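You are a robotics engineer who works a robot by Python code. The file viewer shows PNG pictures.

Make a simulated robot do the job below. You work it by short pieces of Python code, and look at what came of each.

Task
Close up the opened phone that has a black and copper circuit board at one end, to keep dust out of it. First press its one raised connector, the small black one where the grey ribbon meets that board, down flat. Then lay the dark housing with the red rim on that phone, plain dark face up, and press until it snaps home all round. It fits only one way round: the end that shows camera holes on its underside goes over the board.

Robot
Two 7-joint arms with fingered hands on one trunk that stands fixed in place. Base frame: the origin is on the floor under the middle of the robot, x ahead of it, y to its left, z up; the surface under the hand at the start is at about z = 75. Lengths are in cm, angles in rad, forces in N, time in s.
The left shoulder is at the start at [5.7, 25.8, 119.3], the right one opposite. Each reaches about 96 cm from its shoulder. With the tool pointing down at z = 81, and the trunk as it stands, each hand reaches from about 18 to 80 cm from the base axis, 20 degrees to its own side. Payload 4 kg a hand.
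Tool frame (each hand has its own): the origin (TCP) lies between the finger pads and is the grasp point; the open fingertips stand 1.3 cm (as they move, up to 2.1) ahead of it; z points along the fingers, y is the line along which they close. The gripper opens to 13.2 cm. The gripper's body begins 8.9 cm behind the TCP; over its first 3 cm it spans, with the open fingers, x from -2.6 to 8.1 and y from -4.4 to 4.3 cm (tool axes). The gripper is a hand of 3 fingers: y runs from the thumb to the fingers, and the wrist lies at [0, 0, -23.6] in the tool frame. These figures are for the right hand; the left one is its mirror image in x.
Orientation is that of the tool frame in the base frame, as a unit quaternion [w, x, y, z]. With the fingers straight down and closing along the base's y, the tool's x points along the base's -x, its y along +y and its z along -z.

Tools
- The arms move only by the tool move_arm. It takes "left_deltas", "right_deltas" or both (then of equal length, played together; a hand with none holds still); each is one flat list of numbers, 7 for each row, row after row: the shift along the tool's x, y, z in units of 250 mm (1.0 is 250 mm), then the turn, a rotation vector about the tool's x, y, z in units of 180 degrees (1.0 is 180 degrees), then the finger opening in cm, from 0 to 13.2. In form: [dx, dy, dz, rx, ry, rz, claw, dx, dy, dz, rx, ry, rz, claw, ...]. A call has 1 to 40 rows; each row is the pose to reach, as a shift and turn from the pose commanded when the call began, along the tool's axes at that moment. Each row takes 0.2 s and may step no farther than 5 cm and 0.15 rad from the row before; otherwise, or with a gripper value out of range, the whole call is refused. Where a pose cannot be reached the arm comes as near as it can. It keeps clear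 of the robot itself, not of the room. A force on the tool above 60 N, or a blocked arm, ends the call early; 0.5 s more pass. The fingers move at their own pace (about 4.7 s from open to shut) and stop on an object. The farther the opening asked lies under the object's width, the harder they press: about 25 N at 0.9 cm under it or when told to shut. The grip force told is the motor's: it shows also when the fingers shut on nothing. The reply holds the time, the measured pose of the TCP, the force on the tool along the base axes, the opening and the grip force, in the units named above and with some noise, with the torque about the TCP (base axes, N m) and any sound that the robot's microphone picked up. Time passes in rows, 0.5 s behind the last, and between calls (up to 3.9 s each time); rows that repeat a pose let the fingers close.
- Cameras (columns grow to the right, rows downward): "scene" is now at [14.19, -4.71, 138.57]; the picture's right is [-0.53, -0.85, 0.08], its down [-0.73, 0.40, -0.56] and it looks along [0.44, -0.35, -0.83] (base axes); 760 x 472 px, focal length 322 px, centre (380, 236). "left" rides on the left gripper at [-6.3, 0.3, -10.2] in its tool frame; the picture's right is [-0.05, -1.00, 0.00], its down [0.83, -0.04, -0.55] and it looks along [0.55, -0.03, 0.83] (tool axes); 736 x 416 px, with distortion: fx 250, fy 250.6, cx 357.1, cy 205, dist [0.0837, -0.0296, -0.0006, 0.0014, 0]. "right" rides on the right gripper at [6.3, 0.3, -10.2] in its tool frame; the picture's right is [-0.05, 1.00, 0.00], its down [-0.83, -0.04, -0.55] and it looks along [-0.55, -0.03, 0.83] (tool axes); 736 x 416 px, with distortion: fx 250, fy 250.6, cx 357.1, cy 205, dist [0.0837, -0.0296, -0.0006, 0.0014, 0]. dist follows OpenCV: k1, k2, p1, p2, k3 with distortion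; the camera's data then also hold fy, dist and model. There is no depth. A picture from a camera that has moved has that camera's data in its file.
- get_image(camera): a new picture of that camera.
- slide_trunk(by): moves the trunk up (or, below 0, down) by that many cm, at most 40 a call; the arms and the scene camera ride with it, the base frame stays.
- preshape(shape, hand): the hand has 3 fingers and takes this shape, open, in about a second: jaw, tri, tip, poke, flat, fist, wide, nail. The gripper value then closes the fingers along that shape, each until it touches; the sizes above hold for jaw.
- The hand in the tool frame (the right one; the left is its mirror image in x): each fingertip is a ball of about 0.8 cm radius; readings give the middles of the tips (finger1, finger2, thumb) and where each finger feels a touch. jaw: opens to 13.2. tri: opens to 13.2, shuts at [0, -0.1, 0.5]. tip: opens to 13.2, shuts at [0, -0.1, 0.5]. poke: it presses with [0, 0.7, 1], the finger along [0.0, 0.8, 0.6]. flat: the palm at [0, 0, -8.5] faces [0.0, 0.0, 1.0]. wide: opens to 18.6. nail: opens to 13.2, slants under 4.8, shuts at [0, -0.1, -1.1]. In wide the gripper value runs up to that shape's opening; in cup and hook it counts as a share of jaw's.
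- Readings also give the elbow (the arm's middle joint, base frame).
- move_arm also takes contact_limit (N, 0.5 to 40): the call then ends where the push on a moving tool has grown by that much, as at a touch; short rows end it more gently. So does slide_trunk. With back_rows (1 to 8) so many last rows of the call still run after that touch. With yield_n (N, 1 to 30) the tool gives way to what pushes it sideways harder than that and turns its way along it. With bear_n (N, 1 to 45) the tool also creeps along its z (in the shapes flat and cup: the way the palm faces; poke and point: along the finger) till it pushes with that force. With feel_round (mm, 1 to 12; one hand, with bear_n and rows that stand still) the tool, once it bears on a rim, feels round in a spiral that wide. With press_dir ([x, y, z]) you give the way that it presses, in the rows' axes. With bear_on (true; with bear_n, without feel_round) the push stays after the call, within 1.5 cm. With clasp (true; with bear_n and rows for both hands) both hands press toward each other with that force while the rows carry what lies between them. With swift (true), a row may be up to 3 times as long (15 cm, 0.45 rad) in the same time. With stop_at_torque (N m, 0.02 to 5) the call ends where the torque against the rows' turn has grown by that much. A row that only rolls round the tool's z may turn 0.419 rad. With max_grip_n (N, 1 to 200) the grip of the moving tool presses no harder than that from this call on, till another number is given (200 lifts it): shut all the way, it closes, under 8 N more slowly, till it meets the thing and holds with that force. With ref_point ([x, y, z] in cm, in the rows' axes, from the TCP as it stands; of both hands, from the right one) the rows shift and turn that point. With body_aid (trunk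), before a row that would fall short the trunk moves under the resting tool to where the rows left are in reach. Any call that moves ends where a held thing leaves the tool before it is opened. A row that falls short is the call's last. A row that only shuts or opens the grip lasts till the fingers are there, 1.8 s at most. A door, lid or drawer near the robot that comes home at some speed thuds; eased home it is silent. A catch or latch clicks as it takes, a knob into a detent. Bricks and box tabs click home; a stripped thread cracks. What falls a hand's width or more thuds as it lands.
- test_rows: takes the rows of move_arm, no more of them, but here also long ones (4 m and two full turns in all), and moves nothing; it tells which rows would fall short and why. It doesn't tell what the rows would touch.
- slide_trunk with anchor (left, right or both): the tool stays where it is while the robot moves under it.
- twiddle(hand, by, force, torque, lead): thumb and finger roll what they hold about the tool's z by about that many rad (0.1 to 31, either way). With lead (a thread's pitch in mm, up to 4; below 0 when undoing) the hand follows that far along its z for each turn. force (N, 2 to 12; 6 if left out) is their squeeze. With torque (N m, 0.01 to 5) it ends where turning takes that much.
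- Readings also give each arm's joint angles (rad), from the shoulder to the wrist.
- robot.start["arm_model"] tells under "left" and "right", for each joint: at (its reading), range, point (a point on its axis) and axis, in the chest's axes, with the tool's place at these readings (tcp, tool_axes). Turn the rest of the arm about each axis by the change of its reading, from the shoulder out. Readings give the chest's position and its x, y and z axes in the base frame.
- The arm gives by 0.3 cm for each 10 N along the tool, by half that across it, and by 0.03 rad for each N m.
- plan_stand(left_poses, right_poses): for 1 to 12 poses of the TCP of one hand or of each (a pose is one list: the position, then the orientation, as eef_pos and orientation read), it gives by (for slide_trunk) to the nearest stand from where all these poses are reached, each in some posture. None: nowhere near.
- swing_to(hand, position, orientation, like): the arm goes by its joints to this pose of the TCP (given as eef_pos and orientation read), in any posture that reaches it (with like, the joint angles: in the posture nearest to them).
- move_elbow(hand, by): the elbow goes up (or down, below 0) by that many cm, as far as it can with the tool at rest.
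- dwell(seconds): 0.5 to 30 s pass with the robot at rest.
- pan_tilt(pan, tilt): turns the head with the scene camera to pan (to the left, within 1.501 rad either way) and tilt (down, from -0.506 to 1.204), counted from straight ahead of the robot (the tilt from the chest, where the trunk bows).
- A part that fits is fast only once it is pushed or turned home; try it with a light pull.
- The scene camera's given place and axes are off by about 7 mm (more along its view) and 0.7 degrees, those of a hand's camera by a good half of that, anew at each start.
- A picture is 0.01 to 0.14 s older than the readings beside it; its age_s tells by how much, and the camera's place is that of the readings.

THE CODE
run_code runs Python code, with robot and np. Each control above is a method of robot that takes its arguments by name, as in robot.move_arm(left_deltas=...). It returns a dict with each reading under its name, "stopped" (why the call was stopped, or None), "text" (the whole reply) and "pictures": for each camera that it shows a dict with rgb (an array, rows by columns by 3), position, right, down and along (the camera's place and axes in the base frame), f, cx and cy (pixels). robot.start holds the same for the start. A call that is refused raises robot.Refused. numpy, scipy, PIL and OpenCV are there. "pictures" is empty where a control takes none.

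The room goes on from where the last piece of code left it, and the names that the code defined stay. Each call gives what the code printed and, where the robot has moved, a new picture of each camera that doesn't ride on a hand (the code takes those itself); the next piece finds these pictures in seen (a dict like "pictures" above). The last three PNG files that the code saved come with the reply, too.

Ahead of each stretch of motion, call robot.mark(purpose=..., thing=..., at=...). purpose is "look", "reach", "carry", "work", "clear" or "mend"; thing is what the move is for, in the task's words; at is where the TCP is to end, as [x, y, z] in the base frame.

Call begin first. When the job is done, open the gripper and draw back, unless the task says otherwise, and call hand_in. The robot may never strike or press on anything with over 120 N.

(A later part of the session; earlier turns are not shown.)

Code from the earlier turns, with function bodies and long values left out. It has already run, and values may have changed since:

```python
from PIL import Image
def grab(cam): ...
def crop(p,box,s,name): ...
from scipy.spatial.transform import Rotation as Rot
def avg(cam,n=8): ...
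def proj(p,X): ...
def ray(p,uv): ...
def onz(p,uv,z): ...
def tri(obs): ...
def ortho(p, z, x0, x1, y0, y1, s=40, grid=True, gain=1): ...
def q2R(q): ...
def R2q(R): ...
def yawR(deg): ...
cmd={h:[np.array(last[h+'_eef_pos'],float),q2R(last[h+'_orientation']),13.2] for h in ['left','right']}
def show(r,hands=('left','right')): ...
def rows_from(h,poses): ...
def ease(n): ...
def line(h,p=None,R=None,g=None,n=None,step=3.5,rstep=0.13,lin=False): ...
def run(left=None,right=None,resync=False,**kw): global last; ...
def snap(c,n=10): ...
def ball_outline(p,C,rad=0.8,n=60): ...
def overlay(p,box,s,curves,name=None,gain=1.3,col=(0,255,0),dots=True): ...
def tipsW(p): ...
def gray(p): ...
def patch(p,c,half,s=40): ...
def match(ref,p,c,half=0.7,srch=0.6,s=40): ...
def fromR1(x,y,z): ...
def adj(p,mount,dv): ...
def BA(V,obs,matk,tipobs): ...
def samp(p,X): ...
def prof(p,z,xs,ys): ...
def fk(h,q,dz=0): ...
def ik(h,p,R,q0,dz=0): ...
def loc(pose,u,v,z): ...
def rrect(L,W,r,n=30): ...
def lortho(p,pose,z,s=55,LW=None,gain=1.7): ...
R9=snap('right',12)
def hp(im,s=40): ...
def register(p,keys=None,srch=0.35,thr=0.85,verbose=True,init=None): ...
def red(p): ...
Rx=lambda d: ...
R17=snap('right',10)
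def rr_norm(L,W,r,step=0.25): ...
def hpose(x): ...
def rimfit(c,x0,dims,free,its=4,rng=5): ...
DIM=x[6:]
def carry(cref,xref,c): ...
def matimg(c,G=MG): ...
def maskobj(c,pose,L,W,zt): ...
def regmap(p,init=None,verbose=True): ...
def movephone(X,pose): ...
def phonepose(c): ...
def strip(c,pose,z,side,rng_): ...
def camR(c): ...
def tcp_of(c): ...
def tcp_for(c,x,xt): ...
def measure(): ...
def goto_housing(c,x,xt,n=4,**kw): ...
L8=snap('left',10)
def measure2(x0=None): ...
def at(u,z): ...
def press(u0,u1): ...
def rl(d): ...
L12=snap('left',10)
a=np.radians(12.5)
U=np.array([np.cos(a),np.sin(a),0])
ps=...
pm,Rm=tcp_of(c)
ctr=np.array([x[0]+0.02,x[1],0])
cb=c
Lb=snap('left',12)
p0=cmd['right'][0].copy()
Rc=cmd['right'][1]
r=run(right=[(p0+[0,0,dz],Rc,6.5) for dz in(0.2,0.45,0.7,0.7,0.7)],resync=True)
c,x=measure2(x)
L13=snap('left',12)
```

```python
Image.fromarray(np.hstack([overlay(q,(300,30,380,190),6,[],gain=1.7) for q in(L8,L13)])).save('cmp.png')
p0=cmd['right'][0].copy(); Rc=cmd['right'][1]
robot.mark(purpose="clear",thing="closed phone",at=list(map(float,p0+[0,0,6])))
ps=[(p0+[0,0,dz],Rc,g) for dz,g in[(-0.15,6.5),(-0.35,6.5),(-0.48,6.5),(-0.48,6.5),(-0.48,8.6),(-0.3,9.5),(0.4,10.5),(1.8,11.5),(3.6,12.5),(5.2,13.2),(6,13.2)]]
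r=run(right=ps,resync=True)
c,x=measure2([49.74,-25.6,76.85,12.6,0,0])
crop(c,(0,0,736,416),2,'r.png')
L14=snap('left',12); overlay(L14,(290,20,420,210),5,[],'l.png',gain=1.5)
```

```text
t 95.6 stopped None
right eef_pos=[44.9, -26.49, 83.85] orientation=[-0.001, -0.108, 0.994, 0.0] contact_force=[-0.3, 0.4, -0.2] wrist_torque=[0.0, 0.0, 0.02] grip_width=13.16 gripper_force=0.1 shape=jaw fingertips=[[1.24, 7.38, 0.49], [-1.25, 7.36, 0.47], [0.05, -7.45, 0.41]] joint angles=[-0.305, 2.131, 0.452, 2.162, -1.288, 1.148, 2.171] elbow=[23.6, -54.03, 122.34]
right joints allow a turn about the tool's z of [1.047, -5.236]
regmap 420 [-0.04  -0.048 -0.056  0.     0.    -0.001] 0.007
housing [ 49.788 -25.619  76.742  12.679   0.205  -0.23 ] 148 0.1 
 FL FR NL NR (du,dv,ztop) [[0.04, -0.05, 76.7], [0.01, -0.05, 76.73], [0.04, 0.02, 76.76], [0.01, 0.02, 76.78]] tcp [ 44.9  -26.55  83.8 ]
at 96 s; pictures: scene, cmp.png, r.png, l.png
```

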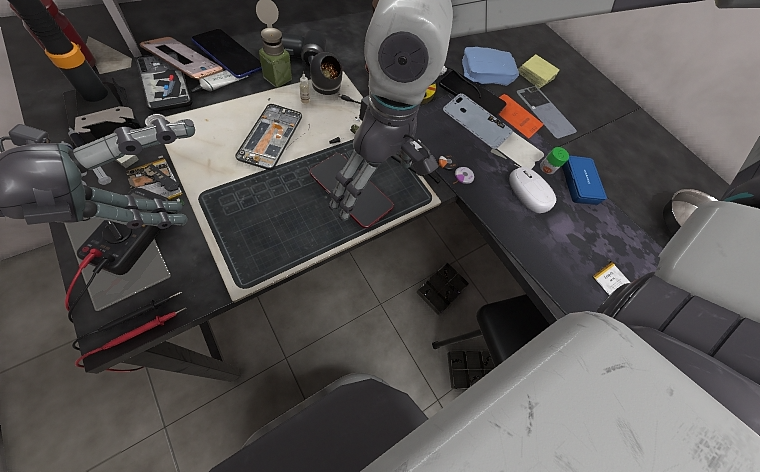

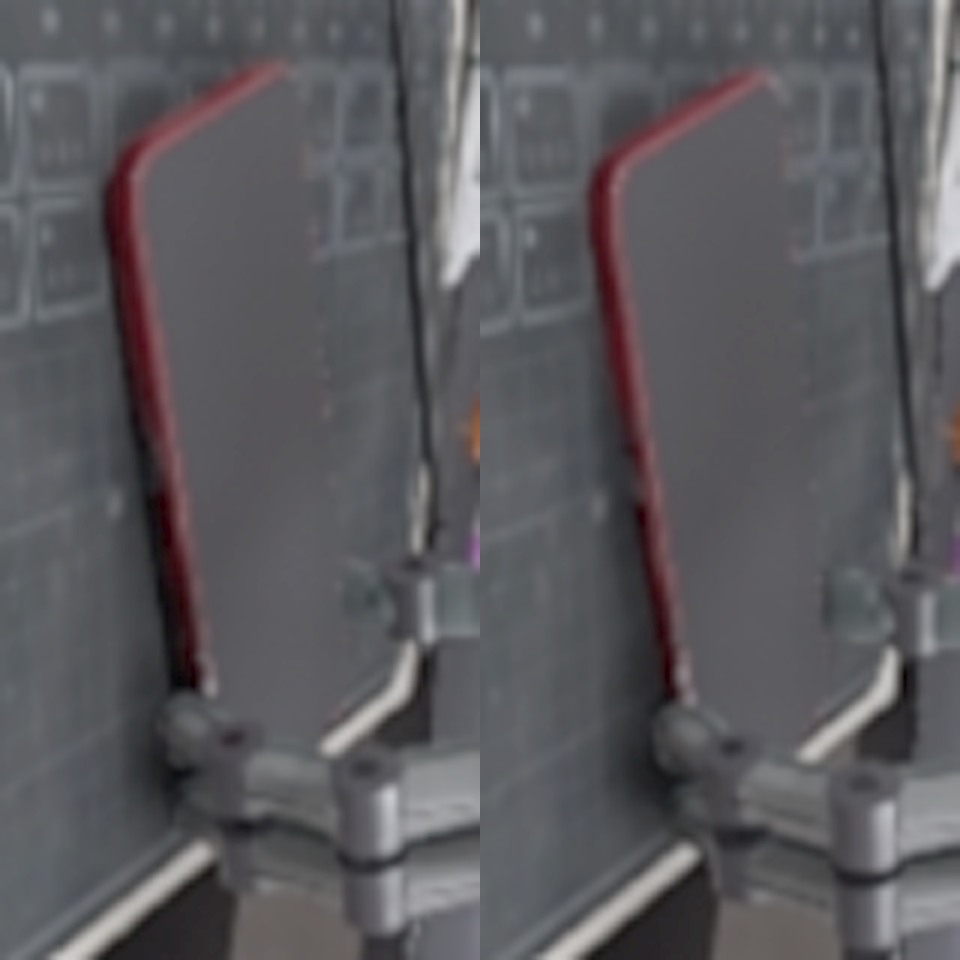

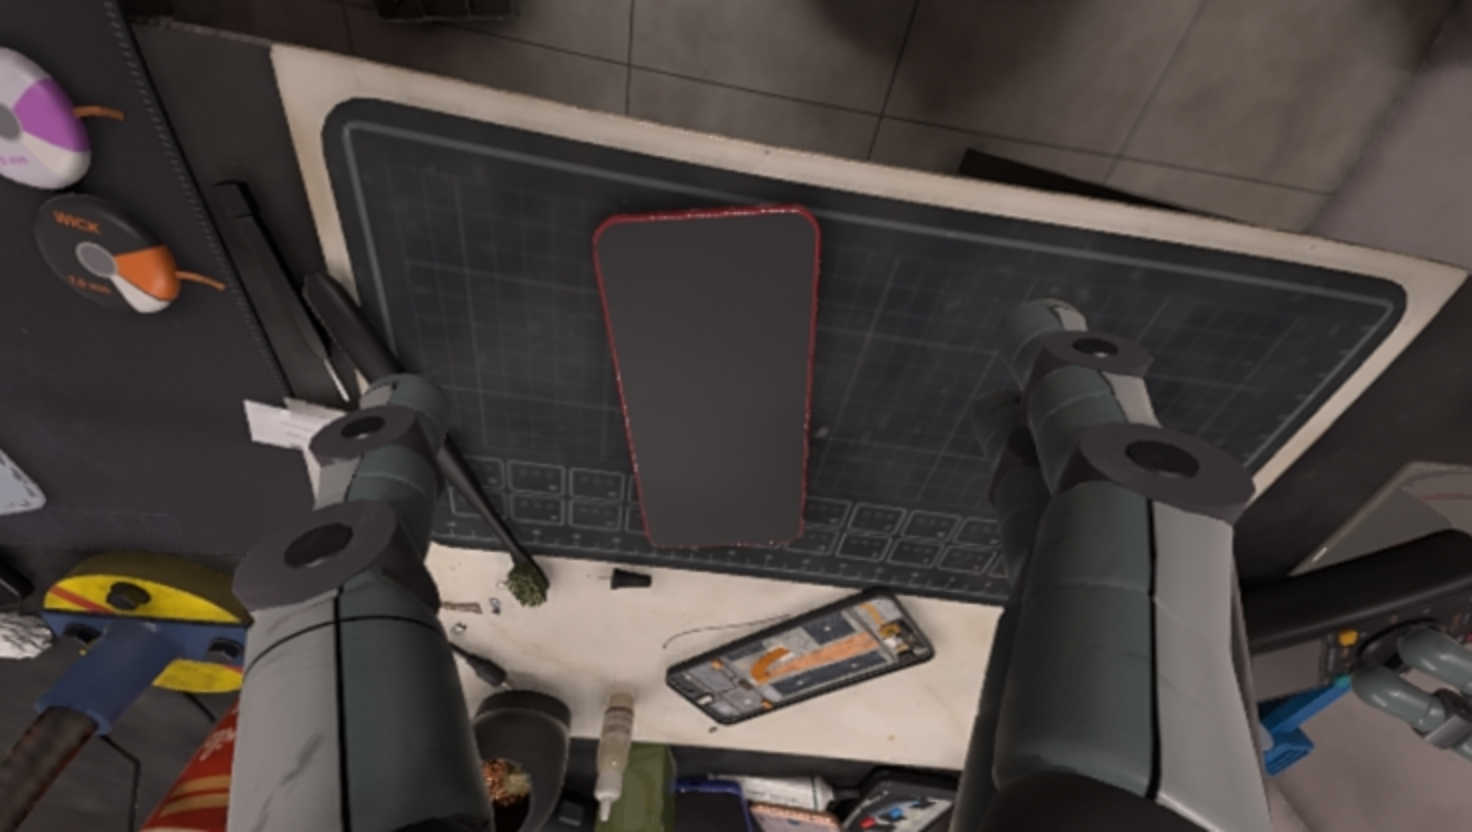

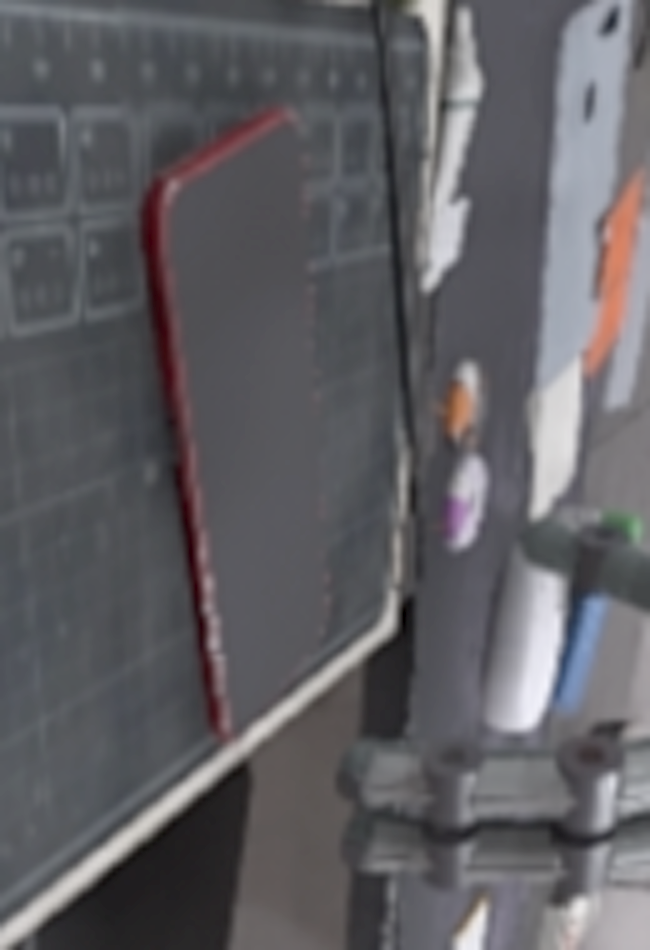

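```python
robot.mark(purpose="clear",thing="closed phone",at=[43,-31,93])
r=run(right=line('right',[43,-31,93],g=13.2))
p=snap('scene',8); crop(p,(180,80,480,310),4,'s.png')
```

```text
t 97.0 stopped None
right eef_pos=[42.88, -31.08, 93.1] orientation=[-0.001, -0.108, 0.994, 0.001] contact_force=[-0.4, 0.1, -0.1] wrist_torque=[0.03, 0.0, 0.01] grip_width=13.2 gripper_force=0.0 shape=jaw fingertips=[[1.24, 7.38, 0.49], [-1.25, 7.36, 0.47], [0.05, -7.45, 0.41]] joint angles=[0.012, 1.89, 0.417, 2.173, -1.244, 1.499, 2.054] elbow=[16.38, -57.68, 118.59]
right joints allow a turn about the tool's z of [1.222, -5.061]
at 97 s; pictures: scene, s.png
```

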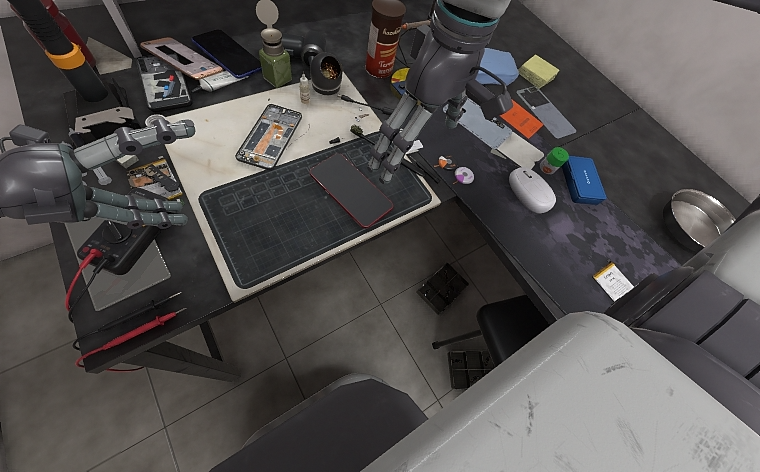

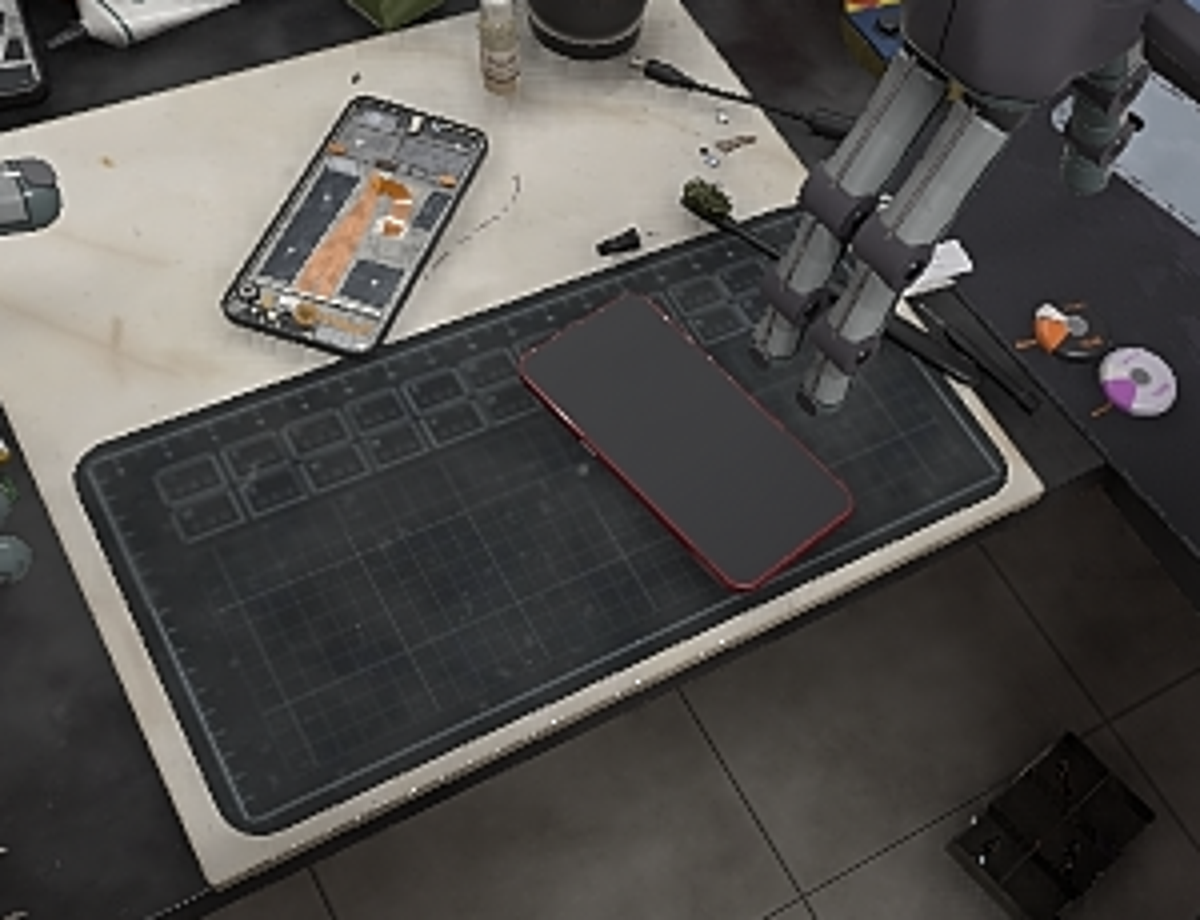

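Request:
hand_in()

```text
Handed in.
```

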